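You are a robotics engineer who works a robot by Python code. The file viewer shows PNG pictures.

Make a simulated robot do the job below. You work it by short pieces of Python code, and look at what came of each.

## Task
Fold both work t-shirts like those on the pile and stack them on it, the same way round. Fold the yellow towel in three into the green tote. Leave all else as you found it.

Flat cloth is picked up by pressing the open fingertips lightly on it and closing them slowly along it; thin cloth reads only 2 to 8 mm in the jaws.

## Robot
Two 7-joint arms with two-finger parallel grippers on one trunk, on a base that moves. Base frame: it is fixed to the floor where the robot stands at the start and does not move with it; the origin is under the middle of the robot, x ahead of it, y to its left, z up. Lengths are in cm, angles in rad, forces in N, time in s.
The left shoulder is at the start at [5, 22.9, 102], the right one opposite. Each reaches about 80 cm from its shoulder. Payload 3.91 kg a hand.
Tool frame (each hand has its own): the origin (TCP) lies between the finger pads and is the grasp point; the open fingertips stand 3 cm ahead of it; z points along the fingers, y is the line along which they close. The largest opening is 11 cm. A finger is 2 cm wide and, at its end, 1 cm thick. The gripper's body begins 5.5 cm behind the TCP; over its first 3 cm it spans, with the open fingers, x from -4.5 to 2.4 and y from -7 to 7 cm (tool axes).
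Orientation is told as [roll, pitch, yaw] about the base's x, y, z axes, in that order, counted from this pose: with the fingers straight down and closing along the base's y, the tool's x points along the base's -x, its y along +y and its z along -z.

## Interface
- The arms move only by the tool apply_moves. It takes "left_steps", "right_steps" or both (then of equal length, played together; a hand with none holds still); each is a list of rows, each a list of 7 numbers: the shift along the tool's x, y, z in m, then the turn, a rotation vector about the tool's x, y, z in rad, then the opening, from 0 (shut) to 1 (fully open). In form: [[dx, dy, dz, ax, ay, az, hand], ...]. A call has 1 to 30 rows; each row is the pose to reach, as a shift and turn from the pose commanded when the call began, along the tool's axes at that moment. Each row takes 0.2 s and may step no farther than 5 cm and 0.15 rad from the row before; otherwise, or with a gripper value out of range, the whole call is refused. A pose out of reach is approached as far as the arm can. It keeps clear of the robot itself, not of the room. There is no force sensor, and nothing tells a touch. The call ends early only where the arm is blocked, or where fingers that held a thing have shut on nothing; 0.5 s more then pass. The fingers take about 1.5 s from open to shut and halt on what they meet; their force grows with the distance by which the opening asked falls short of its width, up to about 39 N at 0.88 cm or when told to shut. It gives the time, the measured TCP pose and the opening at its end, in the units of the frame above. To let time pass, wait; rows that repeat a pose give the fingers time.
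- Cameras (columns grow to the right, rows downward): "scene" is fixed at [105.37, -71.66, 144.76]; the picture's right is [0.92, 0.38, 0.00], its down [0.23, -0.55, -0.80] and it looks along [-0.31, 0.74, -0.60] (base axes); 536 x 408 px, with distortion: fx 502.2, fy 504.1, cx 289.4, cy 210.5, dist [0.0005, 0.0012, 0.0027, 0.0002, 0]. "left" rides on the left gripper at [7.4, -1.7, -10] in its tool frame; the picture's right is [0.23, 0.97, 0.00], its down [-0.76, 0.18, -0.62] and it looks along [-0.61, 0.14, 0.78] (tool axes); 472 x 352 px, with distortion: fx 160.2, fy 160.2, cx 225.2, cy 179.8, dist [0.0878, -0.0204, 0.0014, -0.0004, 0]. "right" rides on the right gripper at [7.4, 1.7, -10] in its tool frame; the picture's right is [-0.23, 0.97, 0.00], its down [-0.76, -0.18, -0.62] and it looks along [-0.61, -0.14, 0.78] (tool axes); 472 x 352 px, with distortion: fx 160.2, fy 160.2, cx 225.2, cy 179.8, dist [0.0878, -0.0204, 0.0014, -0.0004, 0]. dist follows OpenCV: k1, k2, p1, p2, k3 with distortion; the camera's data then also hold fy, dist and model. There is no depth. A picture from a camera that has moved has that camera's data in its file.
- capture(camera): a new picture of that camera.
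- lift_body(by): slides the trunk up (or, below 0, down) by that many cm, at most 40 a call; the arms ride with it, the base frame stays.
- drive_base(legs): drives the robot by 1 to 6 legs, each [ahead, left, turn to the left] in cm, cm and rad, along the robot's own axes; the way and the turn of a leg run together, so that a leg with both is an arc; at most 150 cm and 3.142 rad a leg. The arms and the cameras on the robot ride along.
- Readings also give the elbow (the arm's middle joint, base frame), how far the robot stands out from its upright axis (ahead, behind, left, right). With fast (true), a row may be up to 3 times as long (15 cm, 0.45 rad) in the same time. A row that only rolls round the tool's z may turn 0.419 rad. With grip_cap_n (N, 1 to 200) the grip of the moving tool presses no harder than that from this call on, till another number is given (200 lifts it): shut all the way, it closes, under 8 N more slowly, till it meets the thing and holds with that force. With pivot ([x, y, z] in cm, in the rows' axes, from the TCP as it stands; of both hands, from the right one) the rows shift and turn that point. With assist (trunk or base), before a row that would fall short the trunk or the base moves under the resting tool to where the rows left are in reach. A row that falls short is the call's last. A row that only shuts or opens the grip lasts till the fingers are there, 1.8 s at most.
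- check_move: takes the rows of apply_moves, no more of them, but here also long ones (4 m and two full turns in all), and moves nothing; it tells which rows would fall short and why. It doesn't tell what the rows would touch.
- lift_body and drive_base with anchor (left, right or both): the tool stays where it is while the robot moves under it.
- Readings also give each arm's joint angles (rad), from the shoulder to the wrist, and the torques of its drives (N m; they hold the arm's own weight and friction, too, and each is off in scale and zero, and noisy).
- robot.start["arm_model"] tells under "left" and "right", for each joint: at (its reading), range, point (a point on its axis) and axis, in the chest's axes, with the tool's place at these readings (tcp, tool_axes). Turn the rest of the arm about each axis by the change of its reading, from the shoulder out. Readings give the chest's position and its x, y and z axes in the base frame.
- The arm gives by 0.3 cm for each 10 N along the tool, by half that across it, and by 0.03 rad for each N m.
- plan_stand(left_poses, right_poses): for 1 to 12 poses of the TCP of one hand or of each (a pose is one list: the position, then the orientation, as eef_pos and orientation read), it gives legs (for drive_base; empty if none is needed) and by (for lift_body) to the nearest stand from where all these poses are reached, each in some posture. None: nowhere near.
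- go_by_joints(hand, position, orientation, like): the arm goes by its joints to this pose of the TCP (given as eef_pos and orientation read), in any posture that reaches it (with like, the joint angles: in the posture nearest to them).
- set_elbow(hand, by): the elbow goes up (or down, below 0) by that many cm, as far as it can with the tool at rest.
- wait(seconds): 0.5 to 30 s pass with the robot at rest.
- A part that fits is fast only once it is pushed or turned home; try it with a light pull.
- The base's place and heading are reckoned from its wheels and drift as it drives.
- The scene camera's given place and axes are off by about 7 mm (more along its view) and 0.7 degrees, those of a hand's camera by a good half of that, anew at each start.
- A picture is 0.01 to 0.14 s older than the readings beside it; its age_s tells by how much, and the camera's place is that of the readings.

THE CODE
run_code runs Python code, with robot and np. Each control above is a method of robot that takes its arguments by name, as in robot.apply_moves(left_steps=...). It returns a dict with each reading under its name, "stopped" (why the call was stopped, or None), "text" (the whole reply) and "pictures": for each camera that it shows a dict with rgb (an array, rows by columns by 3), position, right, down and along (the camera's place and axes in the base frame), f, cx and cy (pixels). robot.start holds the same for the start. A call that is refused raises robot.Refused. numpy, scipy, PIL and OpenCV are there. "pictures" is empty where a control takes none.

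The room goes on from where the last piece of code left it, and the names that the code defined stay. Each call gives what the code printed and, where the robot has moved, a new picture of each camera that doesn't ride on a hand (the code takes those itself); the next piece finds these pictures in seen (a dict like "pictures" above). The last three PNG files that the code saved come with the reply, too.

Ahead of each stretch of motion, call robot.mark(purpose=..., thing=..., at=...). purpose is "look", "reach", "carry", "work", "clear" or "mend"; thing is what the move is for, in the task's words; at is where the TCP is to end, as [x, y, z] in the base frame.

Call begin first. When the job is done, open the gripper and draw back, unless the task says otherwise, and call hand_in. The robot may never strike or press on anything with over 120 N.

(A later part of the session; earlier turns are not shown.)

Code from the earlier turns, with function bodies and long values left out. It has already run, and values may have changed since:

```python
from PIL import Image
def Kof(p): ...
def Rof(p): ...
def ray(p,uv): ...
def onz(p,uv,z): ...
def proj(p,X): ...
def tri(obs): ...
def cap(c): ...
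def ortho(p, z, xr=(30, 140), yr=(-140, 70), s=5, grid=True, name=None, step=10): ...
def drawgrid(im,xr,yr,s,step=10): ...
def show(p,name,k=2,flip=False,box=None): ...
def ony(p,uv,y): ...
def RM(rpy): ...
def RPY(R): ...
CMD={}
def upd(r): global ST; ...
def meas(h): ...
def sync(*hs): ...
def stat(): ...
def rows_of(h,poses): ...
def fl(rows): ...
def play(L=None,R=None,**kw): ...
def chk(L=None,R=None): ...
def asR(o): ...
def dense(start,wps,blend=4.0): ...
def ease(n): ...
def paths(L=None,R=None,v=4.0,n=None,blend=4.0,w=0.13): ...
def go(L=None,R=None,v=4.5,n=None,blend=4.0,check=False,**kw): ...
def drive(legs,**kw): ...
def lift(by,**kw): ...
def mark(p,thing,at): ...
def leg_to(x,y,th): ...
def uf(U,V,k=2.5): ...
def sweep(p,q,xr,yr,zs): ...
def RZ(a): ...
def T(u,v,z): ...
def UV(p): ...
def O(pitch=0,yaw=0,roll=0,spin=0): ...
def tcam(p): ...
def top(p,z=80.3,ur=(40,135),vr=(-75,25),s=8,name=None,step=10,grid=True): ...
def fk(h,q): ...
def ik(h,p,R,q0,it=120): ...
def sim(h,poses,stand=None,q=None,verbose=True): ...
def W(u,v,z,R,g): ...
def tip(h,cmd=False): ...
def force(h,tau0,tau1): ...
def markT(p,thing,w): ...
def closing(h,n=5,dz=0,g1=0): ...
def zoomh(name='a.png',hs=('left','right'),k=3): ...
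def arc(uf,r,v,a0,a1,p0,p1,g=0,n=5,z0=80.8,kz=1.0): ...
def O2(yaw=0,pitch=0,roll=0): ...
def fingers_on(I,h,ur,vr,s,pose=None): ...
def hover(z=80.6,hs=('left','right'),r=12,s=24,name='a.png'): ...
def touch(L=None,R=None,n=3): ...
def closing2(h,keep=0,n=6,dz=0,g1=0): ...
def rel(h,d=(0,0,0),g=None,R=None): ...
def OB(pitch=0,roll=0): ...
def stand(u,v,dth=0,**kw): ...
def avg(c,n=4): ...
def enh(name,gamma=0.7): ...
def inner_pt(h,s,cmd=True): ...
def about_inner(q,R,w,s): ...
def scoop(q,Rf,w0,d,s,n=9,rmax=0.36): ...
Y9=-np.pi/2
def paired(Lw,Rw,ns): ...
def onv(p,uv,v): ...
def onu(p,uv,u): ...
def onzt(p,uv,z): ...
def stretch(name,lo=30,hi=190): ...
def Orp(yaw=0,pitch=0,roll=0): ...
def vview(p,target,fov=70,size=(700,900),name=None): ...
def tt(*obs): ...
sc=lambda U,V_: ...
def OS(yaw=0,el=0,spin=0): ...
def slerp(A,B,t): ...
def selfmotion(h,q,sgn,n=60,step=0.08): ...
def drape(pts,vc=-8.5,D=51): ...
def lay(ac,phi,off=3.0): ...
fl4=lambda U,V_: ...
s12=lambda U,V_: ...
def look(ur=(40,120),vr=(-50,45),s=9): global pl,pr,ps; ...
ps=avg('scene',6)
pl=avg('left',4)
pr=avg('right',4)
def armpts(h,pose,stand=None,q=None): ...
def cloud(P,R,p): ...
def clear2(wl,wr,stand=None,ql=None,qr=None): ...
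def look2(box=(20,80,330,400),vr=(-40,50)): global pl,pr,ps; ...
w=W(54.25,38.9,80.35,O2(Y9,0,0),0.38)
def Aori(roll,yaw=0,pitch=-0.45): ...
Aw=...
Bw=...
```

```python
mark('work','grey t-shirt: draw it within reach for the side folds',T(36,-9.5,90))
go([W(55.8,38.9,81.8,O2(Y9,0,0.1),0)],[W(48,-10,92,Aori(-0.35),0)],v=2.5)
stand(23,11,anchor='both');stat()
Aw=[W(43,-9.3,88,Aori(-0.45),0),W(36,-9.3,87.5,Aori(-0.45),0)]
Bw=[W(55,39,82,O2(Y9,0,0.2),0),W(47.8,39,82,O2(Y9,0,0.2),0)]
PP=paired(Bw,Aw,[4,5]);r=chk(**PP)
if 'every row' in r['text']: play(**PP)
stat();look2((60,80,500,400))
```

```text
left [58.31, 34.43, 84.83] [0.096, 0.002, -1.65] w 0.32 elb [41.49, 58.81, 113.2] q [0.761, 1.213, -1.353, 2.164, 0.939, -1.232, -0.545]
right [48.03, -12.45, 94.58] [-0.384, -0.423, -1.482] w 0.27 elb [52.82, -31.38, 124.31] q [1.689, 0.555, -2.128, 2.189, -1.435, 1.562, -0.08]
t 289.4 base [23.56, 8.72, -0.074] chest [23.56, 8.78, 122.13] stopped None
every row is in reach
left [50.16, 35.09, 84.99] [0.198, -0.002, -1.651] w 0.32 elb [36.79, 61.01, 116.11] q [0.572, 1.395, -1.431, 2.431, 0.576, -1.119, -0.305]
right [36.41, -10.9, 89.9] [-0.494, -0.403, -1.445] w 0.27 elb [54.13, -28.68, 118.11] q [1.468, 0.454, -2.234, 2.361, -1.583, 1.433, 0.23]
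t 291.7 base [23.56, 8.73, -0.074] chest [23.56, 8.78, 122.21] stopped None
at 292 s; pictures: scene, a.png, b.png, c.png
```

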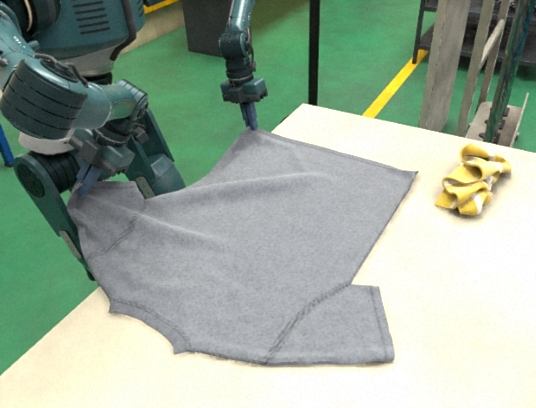

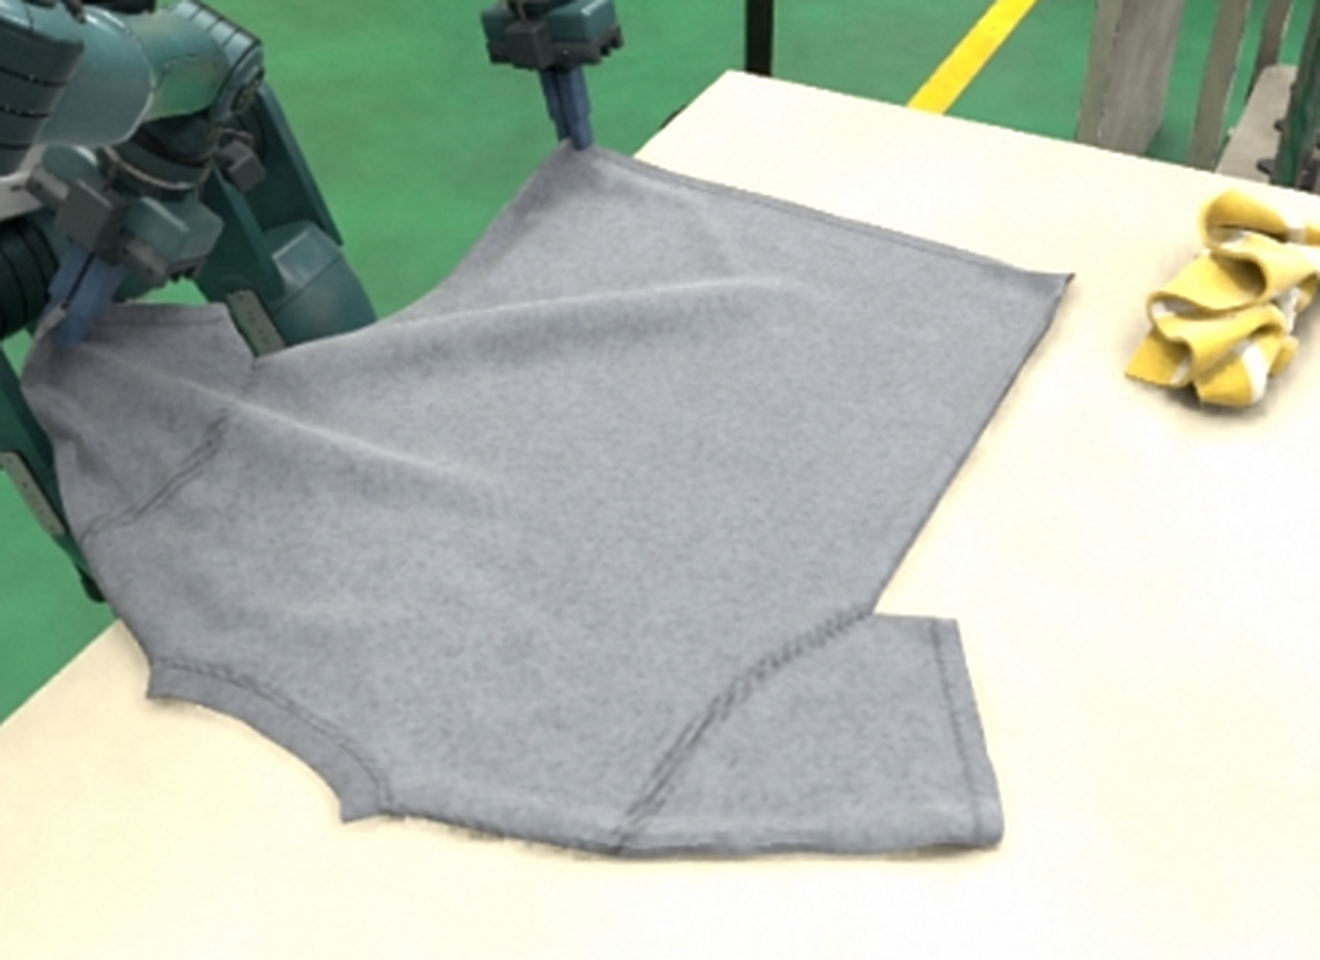

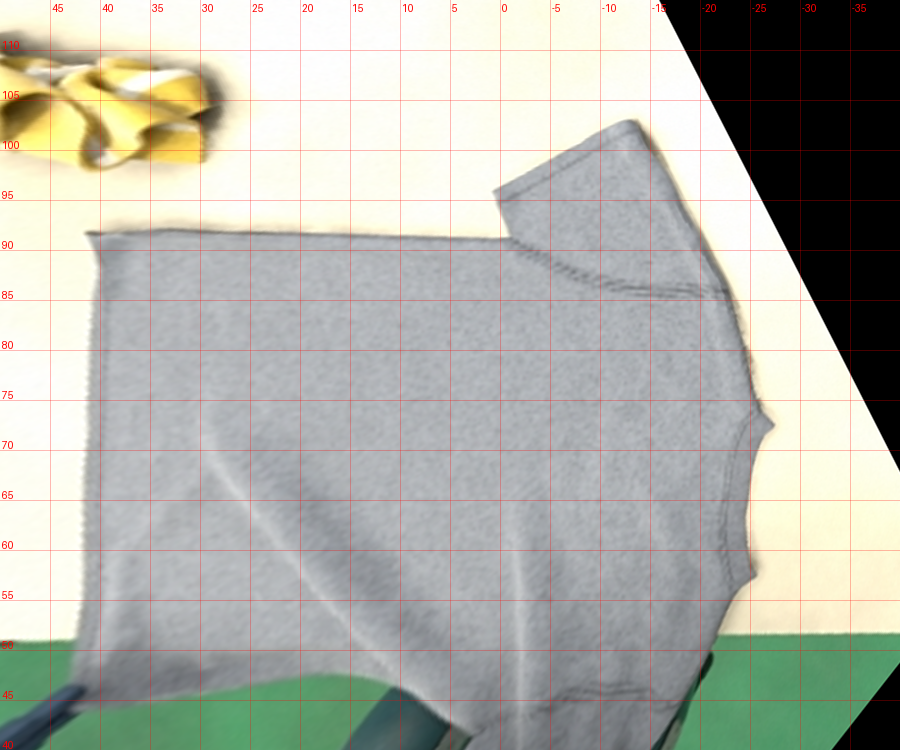

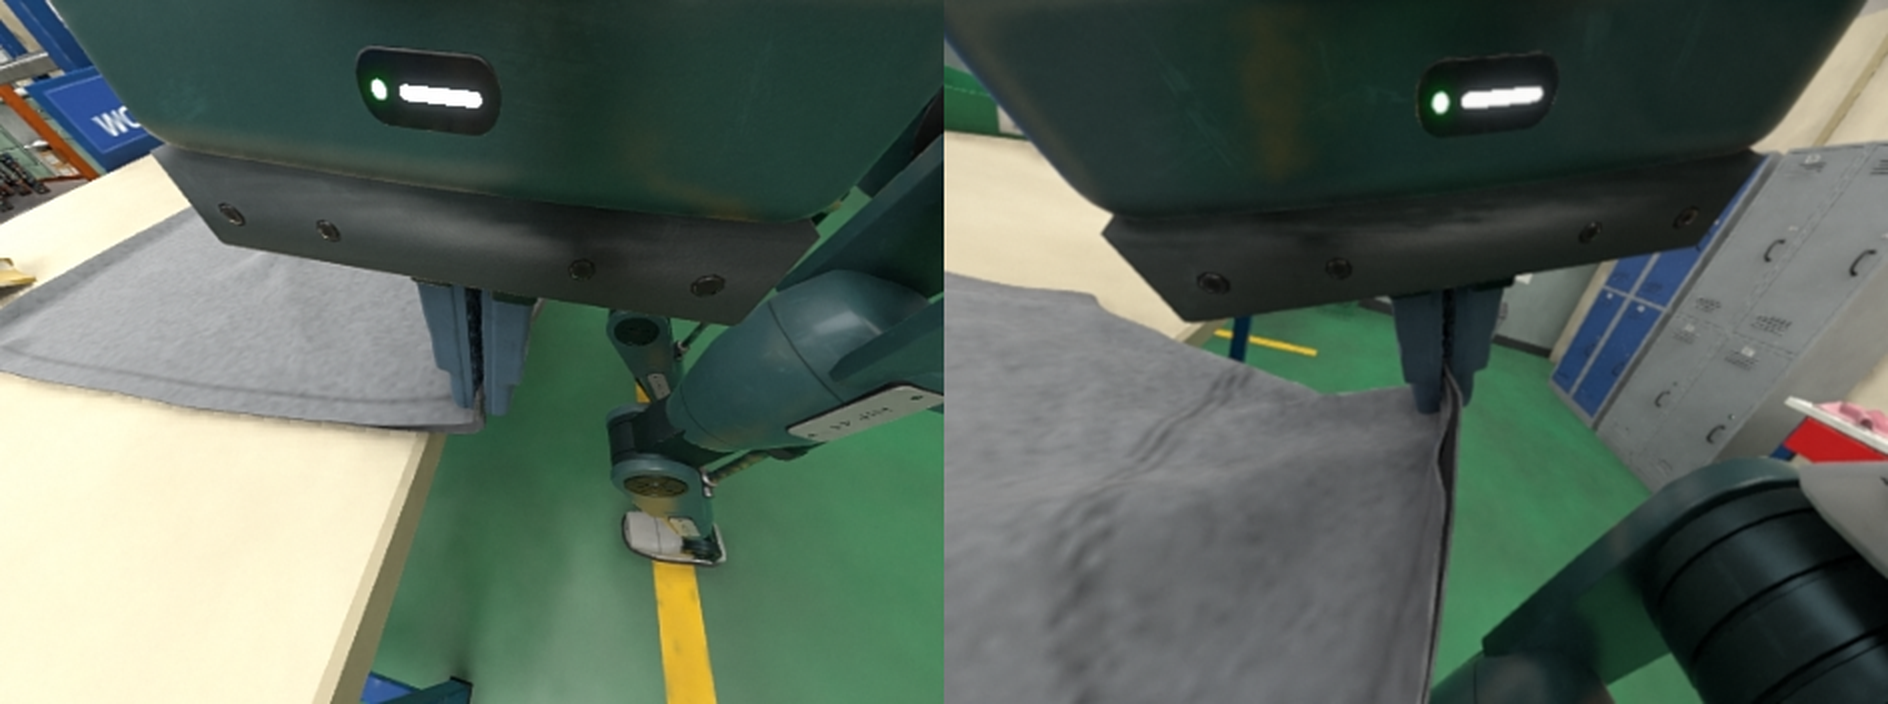

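```python
Aw=[W(42.8,-9.7,93.8,Aori(-0.35),0),W(52.5,-10.1,96.5,Aori(-0.2),0),W(62.3,-10.6,93.3,Aori(-0.15,0.2,-0.3),0),W(68.3,-10.9,87,Aori(-0.3,0.4,-0.1),0),W(70.6,-11,82.6,Aori(-0.4,0.46,0),0)]
Bw=[W(50.8,38.9,85.3,O2(Y9,0,0.15),0),W(55,38.8,86.7,O2(Y9,0,0),0),W(58.8,38.6,85.6,O2(Y9,0,-0.15),0),W(60.8,38.5,83.6,O2(Y9,0,-0.3),0),W(61.6,38.5,82.2,O2(Y9-0.04,0,-0.4),0)]
PP=paired(Bw,Aw,[3,4,4,4,3]);r=chk(**PP)
markT('work','grey t-shirt: fold the near side in',Aw[-1])
if 'every row' in r['text']: play(**PP)
stat();look2((60,80,500,400))
```

```text
every row is in reach
left [65.62, 33.3, 85.01] [-0.396, -0.002, -1.691] w 0.32 elb [50.62, 51.22, 109.79] q [0.963, 0.826, -1.314, 1.522, 1.41, -1.672, -0.942]
right [70.58, -16.13, 85.34] [-0.4, 0.0, -1.19] w 0.27 elb [54.69, -27.1, 116.91] q [1.419, 0.403, -1.998, 1.089, -1.375, 1.466, -1.363]
t 296.2 base [23.56, 8.73, -0.074] chest [23.54, 8.77, 122.18] stopped None
at 297 s; pictures: scene, a.png, b.png, c.png
```

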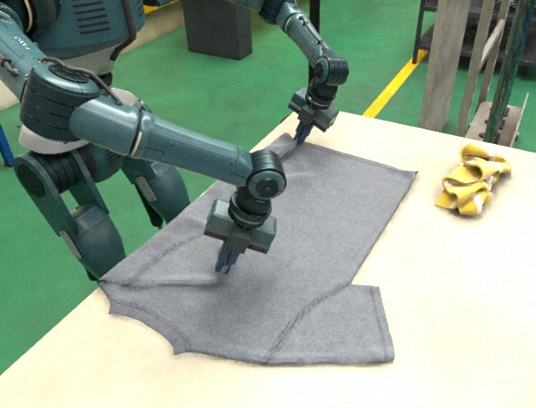

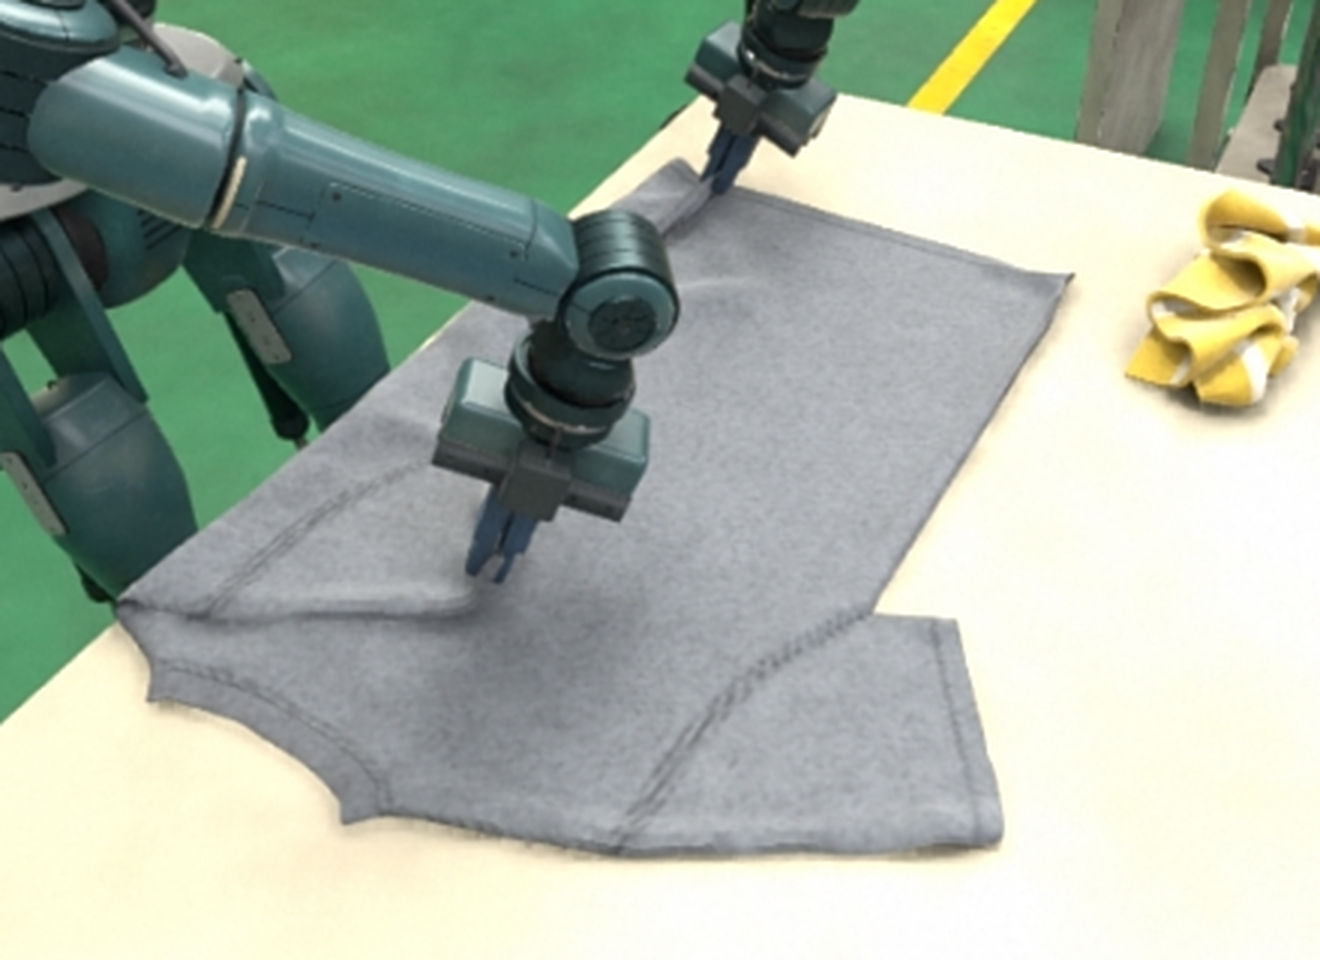

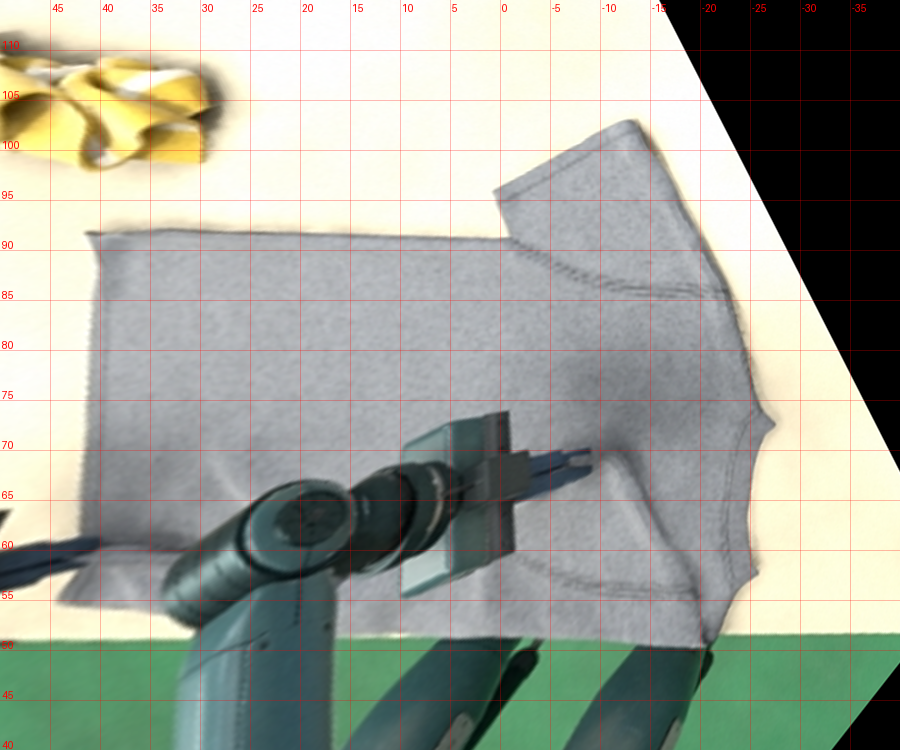

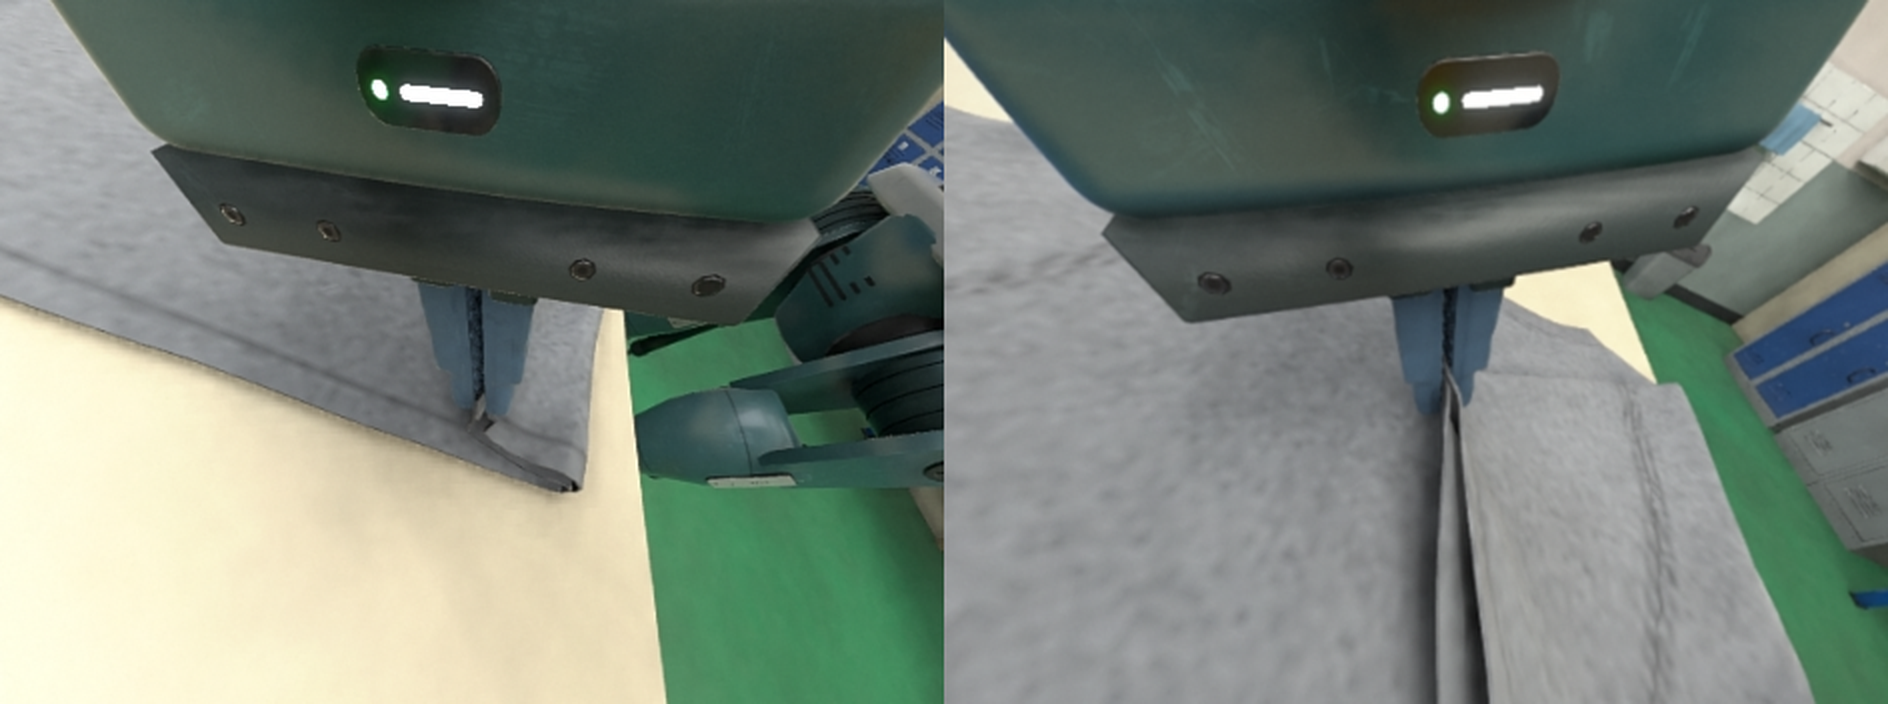

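```python
a=top(pr,81,(42,85),(-35,20),14,step=5);b=top(pl,81,(42,85),(15,50),14,step=5)
Image.fromarray(np.hstack([b,a])).save('a.png')
top(ps,81,(42,110),(-35,50),12,'b.png',step=5);
```

```text
at 297 s; pictures: a.png, b.png
```

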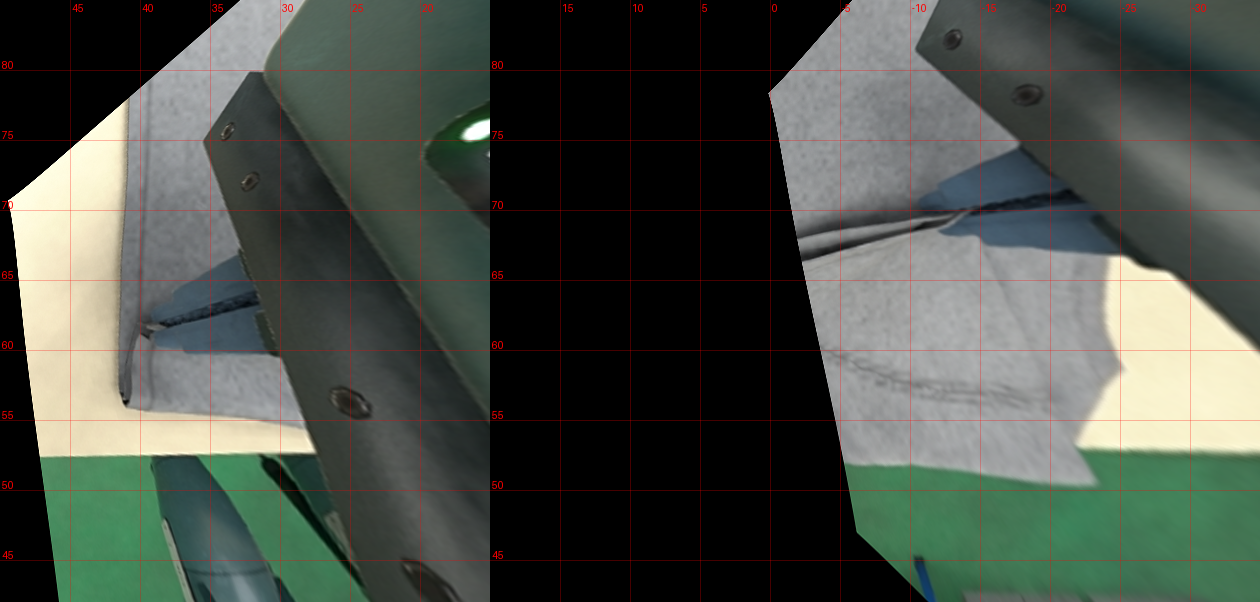

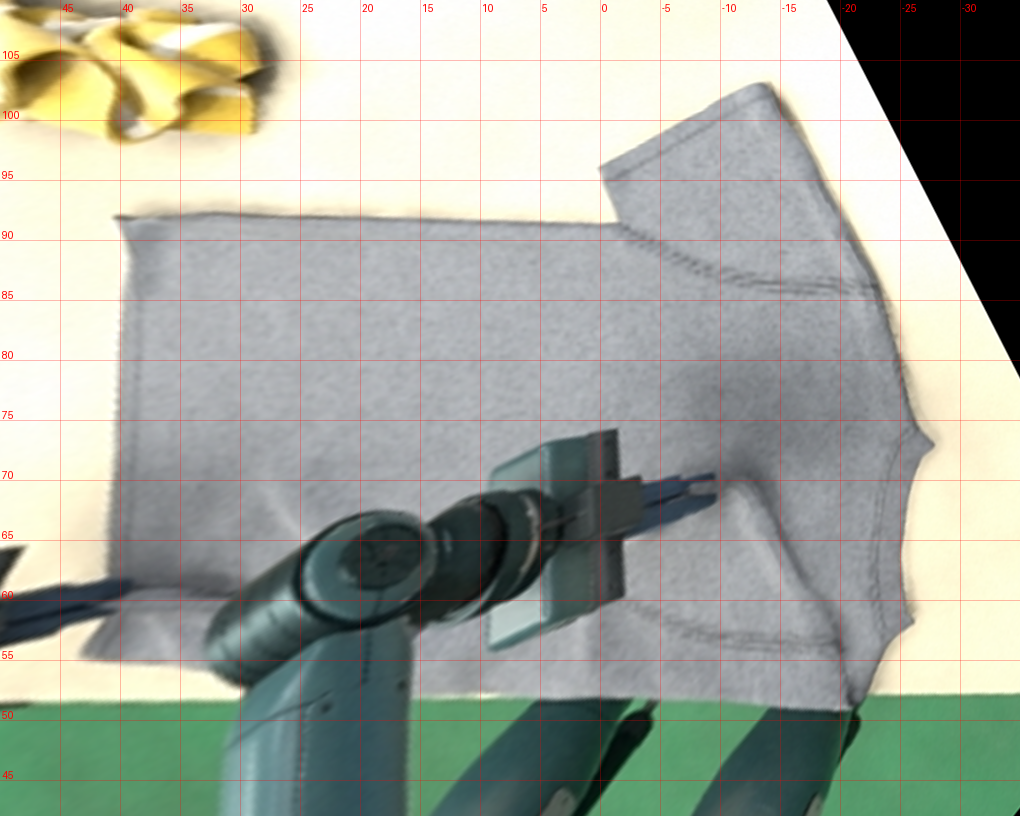

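```python
Aw=[W(72.1,-11.2,82.3,Aori(-0.5,0.46,0),0)];Bw=[W(60.6,38.7,82.1,O2(Y9-0.04,0,-0.5),0)]
r=go(Bw,Aw,check=True)
go(Bw,Aw,n=3)
def letgo(h,keep,g1=0.25,n=4):
    p,R,g=CMD[h];return [(p-keep*R[:,1]*5.5*g1*min(1,i/(n-1)),R,g1*min(1,i/(n-1))) for i in range(1,n+1)]
mark('clear','grey t-shirt: near flap',T(76,-9,88))
play(L=letgo('left',-1,0.2),R=letgo('right',-1,0.2))
Lw=[rel('left',(2.5,0,0.3),0.2),rel('left',(6,0,6),0.3)];Rw=[rel('right',(2.5,1.2,0.3),0.2),rel('right',(5,2.5,7),0.3,Aori(-0.2,0.46,-0.1))]
r=go(Lw,Rw,check=True)
if 'every row' in r['text']: go(Lw,Rw,v=3,blend=2)
stat();look2((60,80,500,400))
for st in [(32,14,0.12,112),(31,14,0.15,110)]:
    sim('right',[W(101.15,-11.9,80.6,O2(Y9+0.475,-0.6,0),0.4)],st);sim('left',[W(90.7,38.5,80.4,O2(Y9,0,0),0.4)],st)
```

```text
every row is in reach
every row is in reach
left [71.82, 32.96, 90.27] [-0.503, -0.003, -1.689] w 3.27 elb [55.0, 46.59, 111.4] q [1.121, 0.649, -1.283, 1.183, 1.47, -1.89, -1.087]
right [78.39, -13.93, 91.41] [-0.202, -0.097, -1.169] w 3.27 elb [56.21, -24.1, 120.1] q [1.529, 0.3, -1.969, 0.967, -1.426, 1.428, -1.386]
t 300.2 base [23.56, 8.73, -0.074] chest [23.55, 8.77, 122.17] stopped None
r [100.4 -10.4  83.1] err 0.0 [ 1.56  0.32 -2.17  0.8  -1.77  1.24 -1.29] elb [ 70.4 -12.6 110.5]
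l [90.7 38.5 83.4] err 0.0 [ 1.28  0.3  -1.27  0.84  1.23 -1.54 -1.18] elb [ 62.2  48.1 104. ]
r [100.4 -10.4  83.1] err 0.0 [ 1.59  0.36 -2.16  0.81 -1.76  1.26 -1.32] elb [ 70.  -12.8 109.5]
l [90.7 38.5 83.4] err 0.0 [ 1.34  0.2  -1.27  0.7   1.24 -1.55 -1.25] elb [ 61.6  46.1 103.5]
at 300 s; pictures: scene, a.png, b.png, c.png
```

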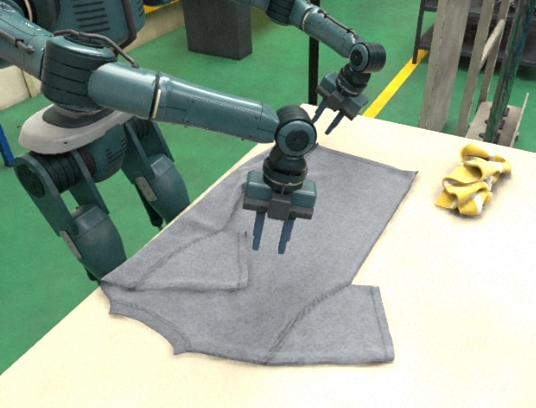

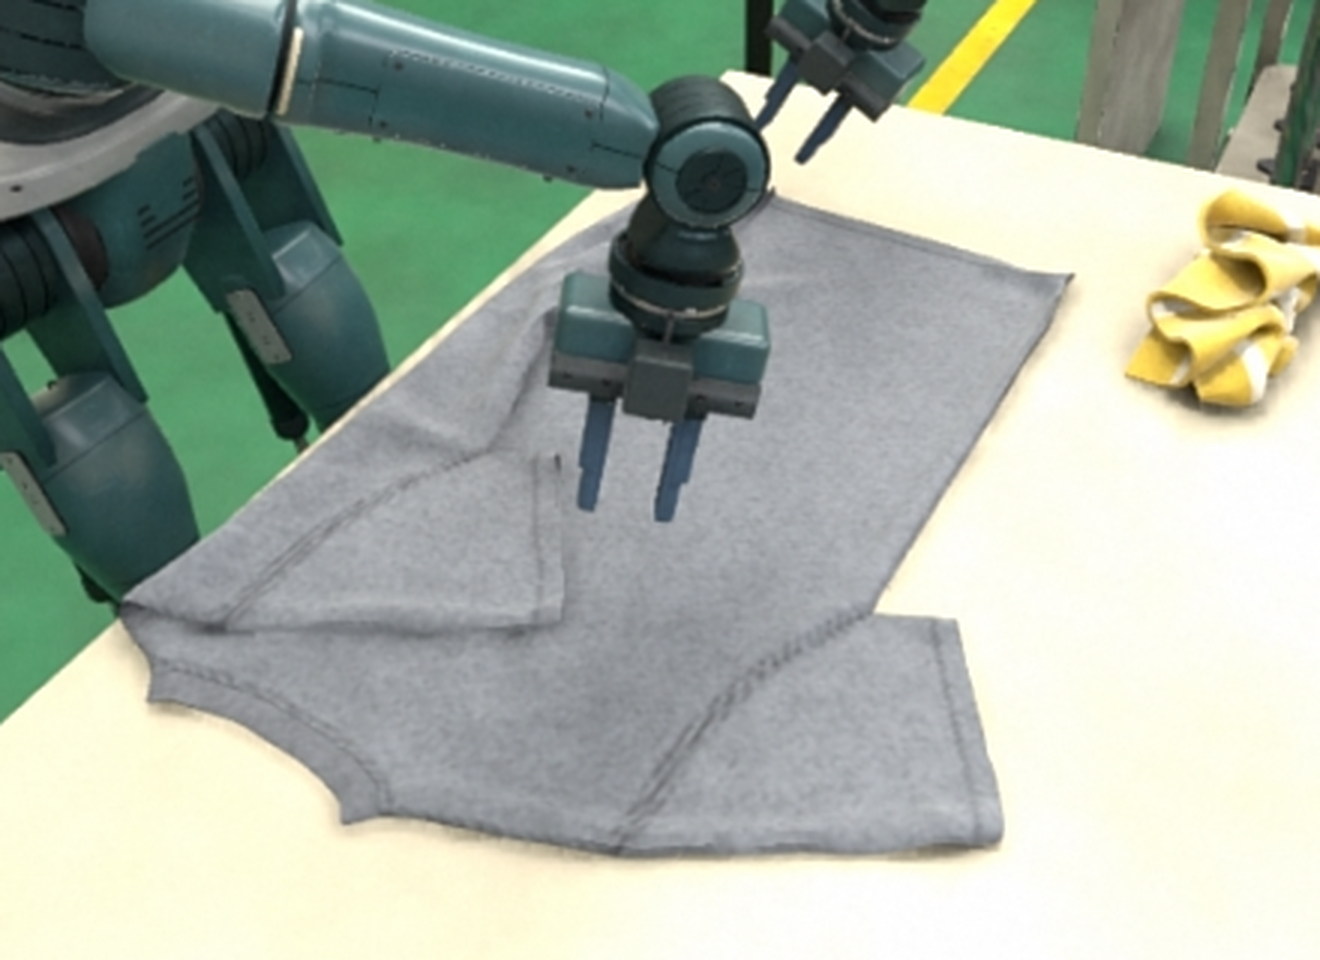

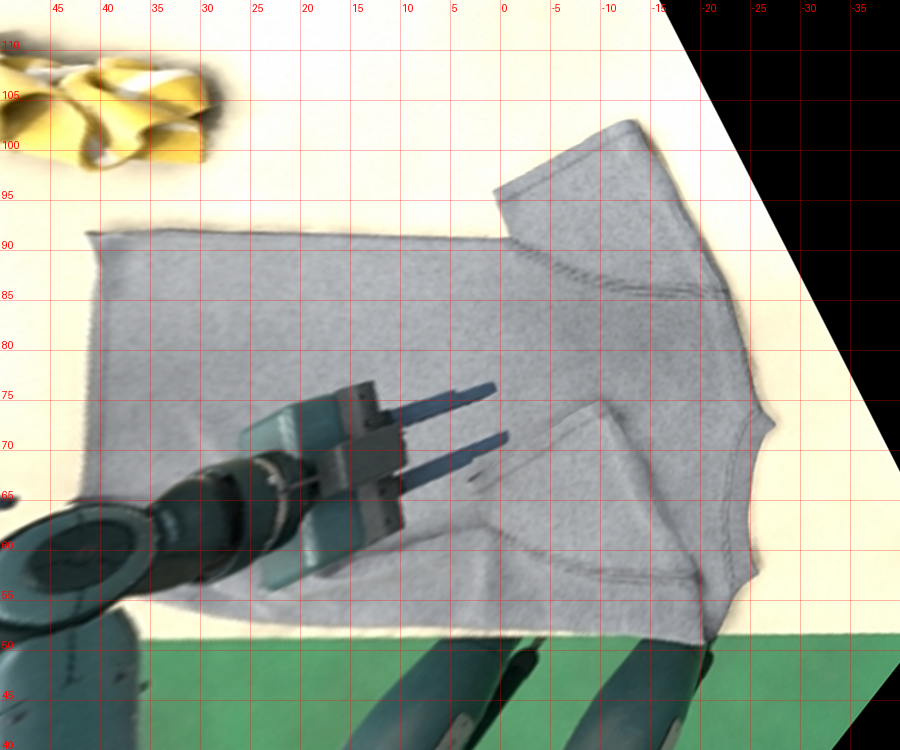

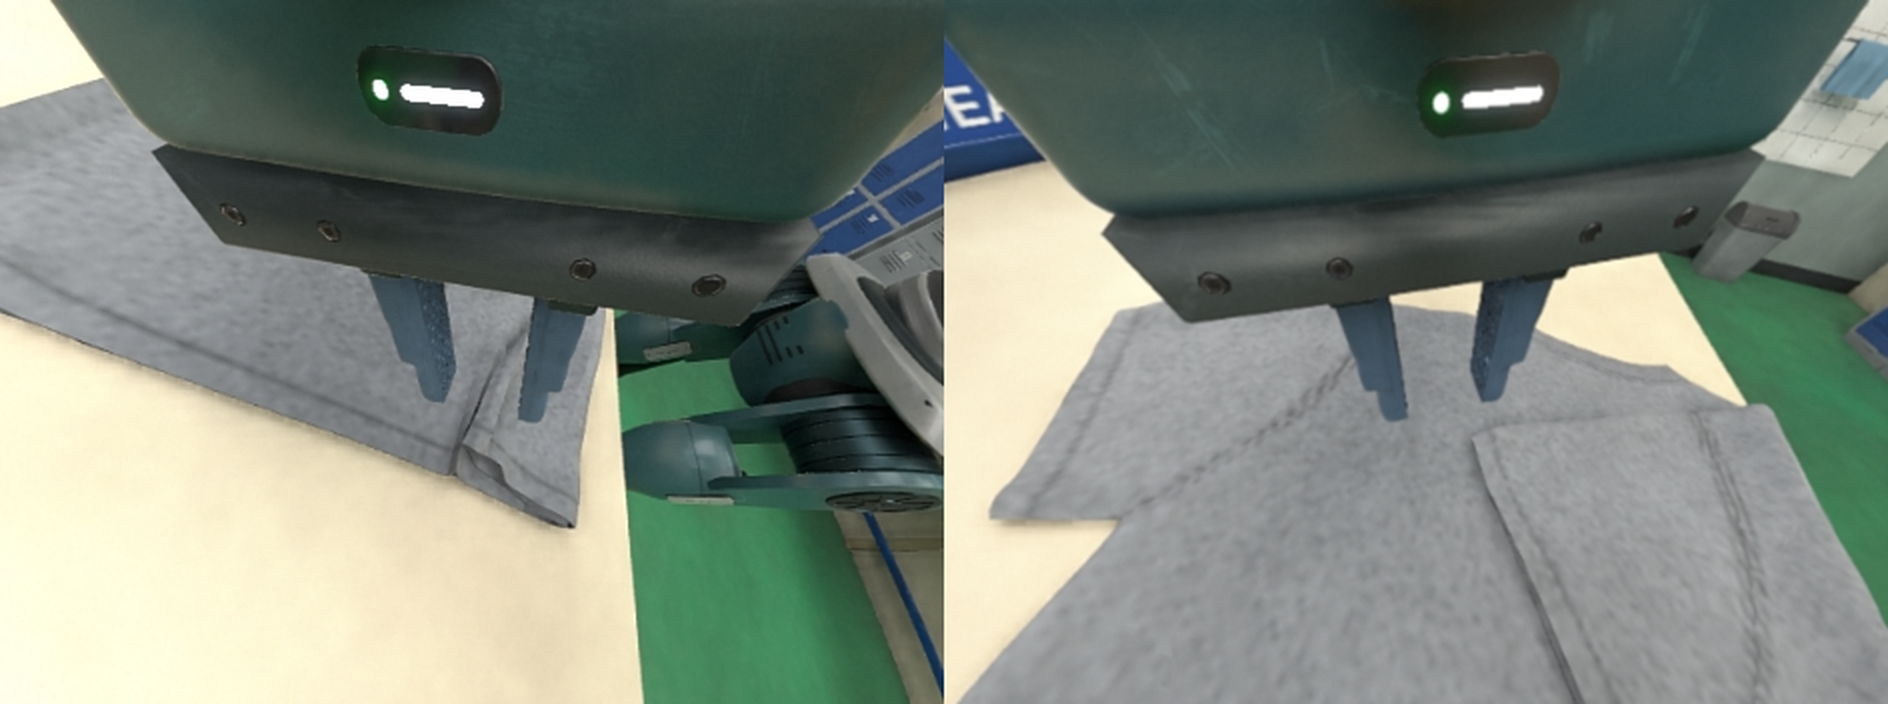

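```python
Rw=[W(100,-11.5,87,O2(Y9+0.475,-0.55,0),0.42)];Lw=[W(90,38.3,87,O2(Y9,0,0),0.42)]
markT('reach','grey t-shirt: far sleeve tip and far hem corner',Rw[-1])
lift(-10,anchor='both')
stand(31.5,14,0.12);stat()
r=go(Lw,Rw,check=True)
if 'every row' in r['text']: go(Lw,Rw)
stat();P=hover(80.5,r=11,s=30)
ps=avg('scene',4);top(ps,80.6,(42,110),(-35,50),12,'b.png',step=5);
```

```text
left [77.87, 40.96, 90.22] [-0.501, -0.005, -1.576] w 3.27 elb [60.01, 54.29, 106.89] q [1.328, 0.719, -1.346, 1.302, 1.649, -2.012, -0.99]
right [89.69, -4.94, 91.37] [-0.203, -0.096, -1.056] w 3.27 elb [68.29, -18.98, 115.8] q [1.714, 0.347, -1.948, 1.065, -1.344, 1.571, -1.37]
t 303.8 base [32.62, 11.33, 0.033] chest [32.63, 11.43, 112.33] stopped None
every row is in reach
left [92.75, 30.98, 89.99] [0.0, 0.005, -1.649] w 4.67 elb [65.99, 44.59, 109.2] q [1.461, 0.358, -1.456, 0.941, 1.44, -1.573, -1.112]
right [98.14, -18.0, 89.59] [-0.004, -0.55, -1.171] w 4.67 elb [68.1, -20.3, 114.8] q [1.695, 0.387, -2.136, 0.932, -1.717, 1.332, -1.33]
t 305.5 base [32.66, 11.35, 0.033] chest [32.62, 11.43, 112.26] stopped None
at 306 s; pictures: scene, a.png, b.png
```

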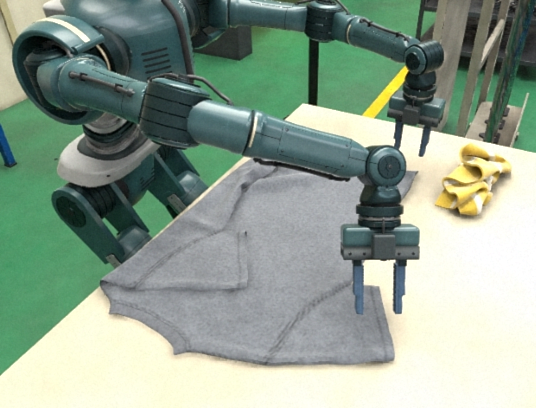

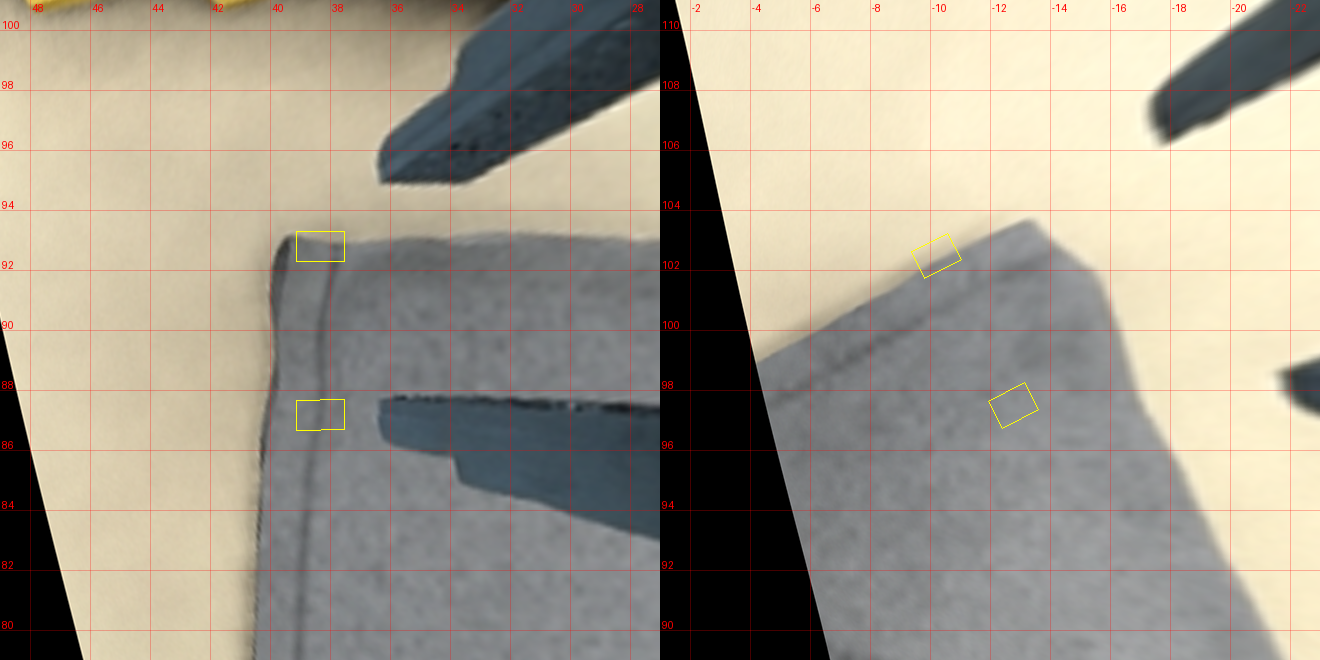

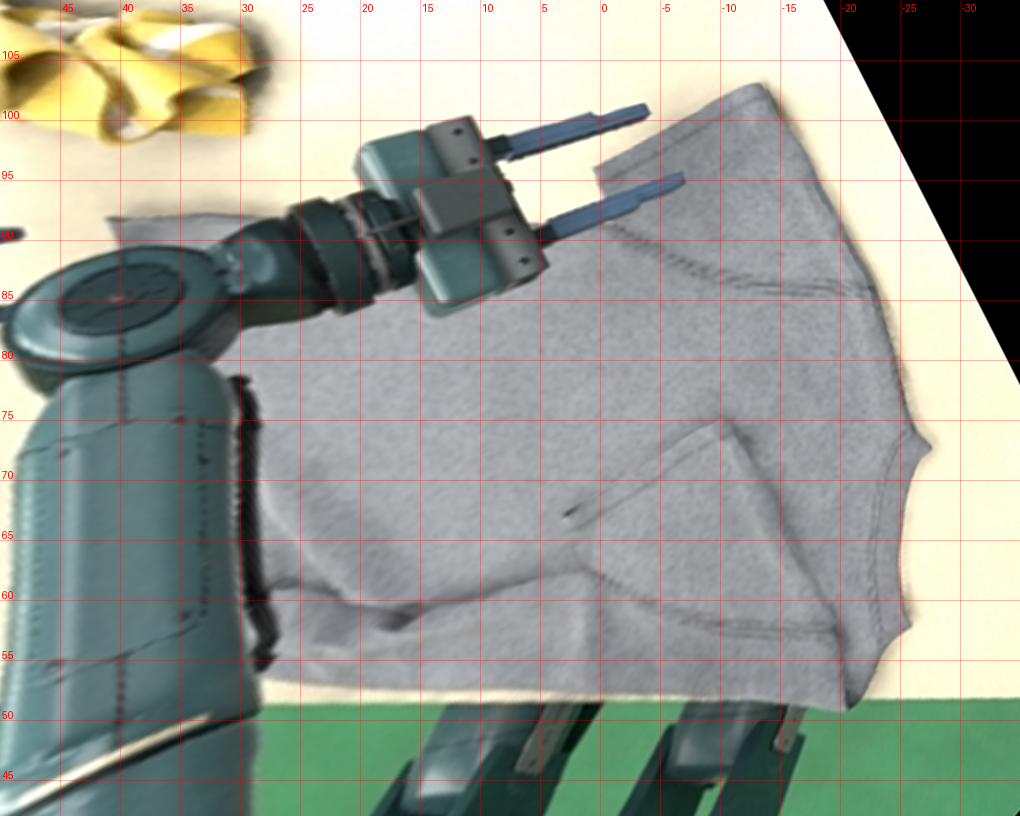

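```python
OR_=O2(Y9+0.45,-0.55,0)
wr=W(101.6,-11.8,80.4,OR_,0.42);wl=W(92.1,38.0,80.35,O2(Y9,0,0),0.42)
r=go([wl],[wr],check=True)
if 'every row' in r['text']:
    go([W(92.1,38.0,82,O2(Y9,0,0),0.42)],[W(101.6,-11.8,82,OR_,0.42)],v=3)
    touch(L=wl,R=wr,n=3)
```

```text
every row is in reach
left cmd [92.1  38.   80.35] meas [92.1  37.99 80.7 ] F [-0.4  1.5  7. ]
right cmd [101.6 -11.8  80.4] meas [101.56 -11.86  80.76] F [-2.1  0.3  7.6]
at 307 s; pictures: scene
```

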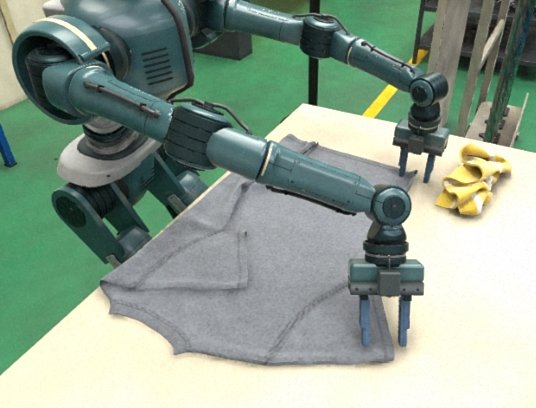

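```python
play(L=closing2('left',-1,n=6),R=closing2('right',-1,n=6));stat();print(tip('left'),tip('right'))
P=zoomh('a.png');ps=avg('scene',3);show(ps,'b.png',3,box=(60,80,500,400))
```

```text
left [92.81, 30.62, 83.71] [0.005, 0.003, -1.649] w 0.29 elb [65.92, 43.5, 106.6] q [1.377, 0.323, -1.515, 0.874, 1.429, -1.447, -1.133]
right [97.79, -19.13, 83.31] [0.002, -0.55, -1.197] w 0.32 elb [68.31, -19.8, 111.08] q [1.569, 0.37, -2.15, 0.852, -1.749, 1.241, -1.292]
t 309.1 base [32.66, 11.34, 0.033] chest [32.57, 11.41, 112.26] stopped None
[90.08 37.95 80.71] [ 99.7  -12.66  80.75]
at 309 s; pictures: scene, a.png, b.png
```

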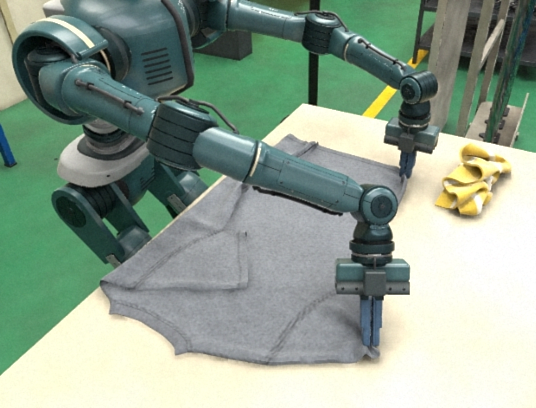

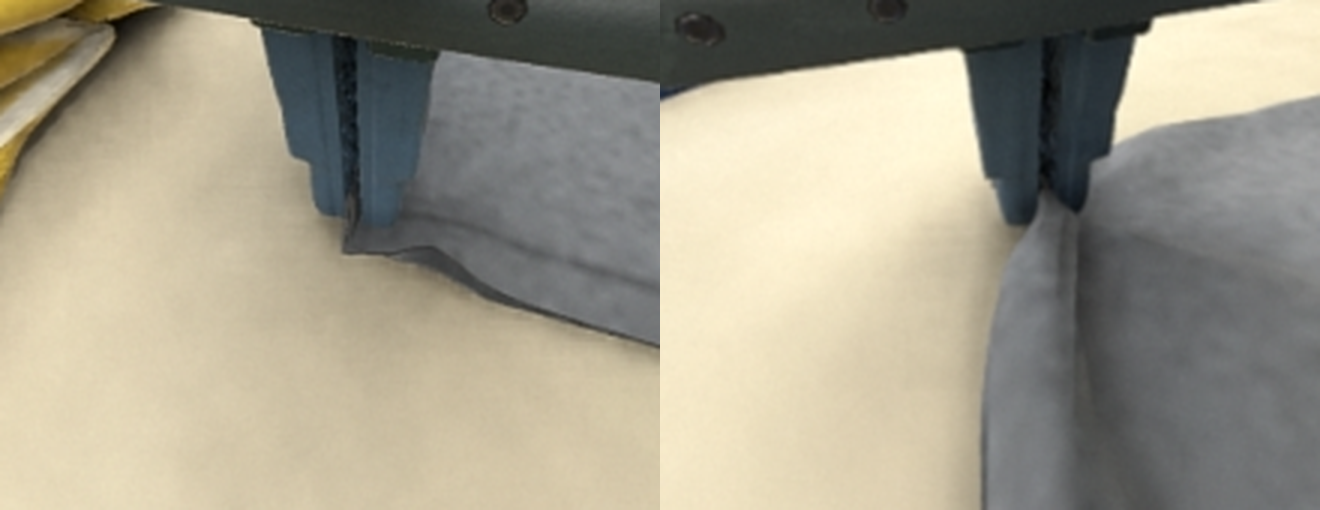

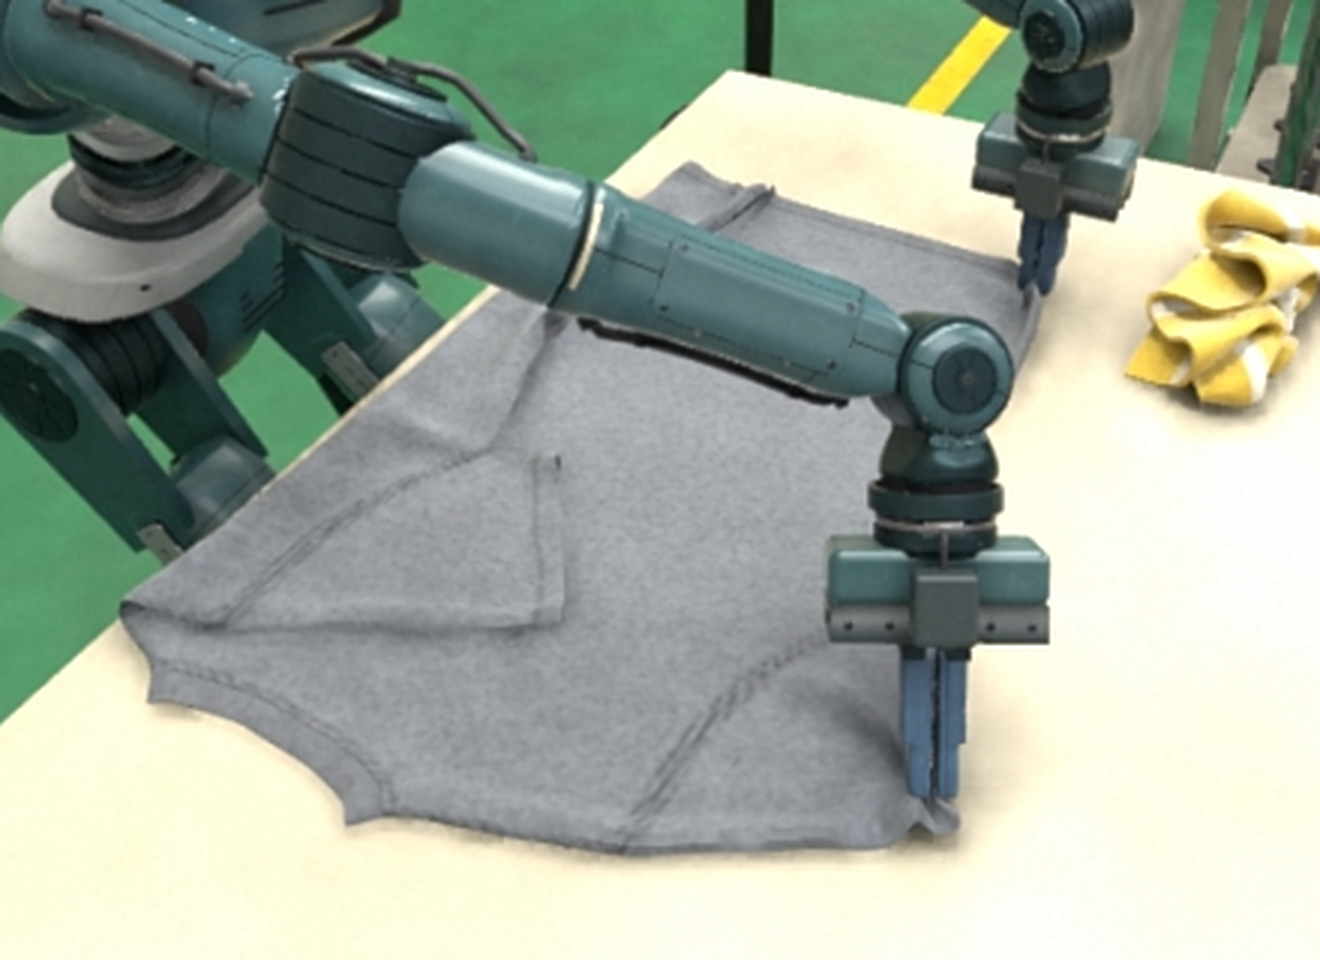

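```python
Aw=[W(97.5,-12.5,88,Aori(0,0.35,-0.6),0),W(90.5,-12.2,96,Aori(0.1,0.15,-0.65),0),W(80,-11.7,98.3,Aori(0.15,0,-0.65),0),W(70,-11.2,95.5,Aori(0.2,-0.2,-0.6),0),W(63,-10.9,89,Aori(0.3,-0.42,-0.55),0),W(60.2,-10.8,83,Aori(0.4,-0.54,-0.5),0)]
Bw=[W(89.3,38.1,83.4,O2(Y9,0,0),0),W(86.6,38.3,86.3,O2(Y9,0,0),0),W(82.6,38.5,87.3,O2(Y9,0,0.05),0),W(78.8,38.7,86.2,O2(Y9,0,0.15),0),W(76.3,38.8,84,O2(Y9,0,0.3),0),W(75.3,38.9,82.3,O2(Y9-0.04,0,0.45),0)]
PP=paired(Bw,Aw,[3,4,4,4,4,3]);r=chk(**PP)
markT('work','grey t-shirt: fold the far side in',Aw[-1])
if 'every row' in r['text']: play(**PP)
stat();look2((60,80,500,400))
```

```text
every row is in reach
left [76.88, 32.9, 84.97] [0.449, -0.002, -1.693] w 0.29 elb [53.92, 59.7, 106.29] q [1.248, 0.977, -1.557, 2.112, 0.888, -1.216, -0.483]
right [59.1, -13.8, 85.39] [0.448, -0.461, -2.403] w 0.3 elb [64.61, -27.59, 116.49] q [1.785, 0.639, -2.314, 2.421, -1.77, 1.653, 0.97]
t 314.0 base [32.66, 11.34, 0.033] chest [32.62, 11.41, 112.28] stopped None
at 314 s; pictures: scene, a.png, b.png, c.png
```

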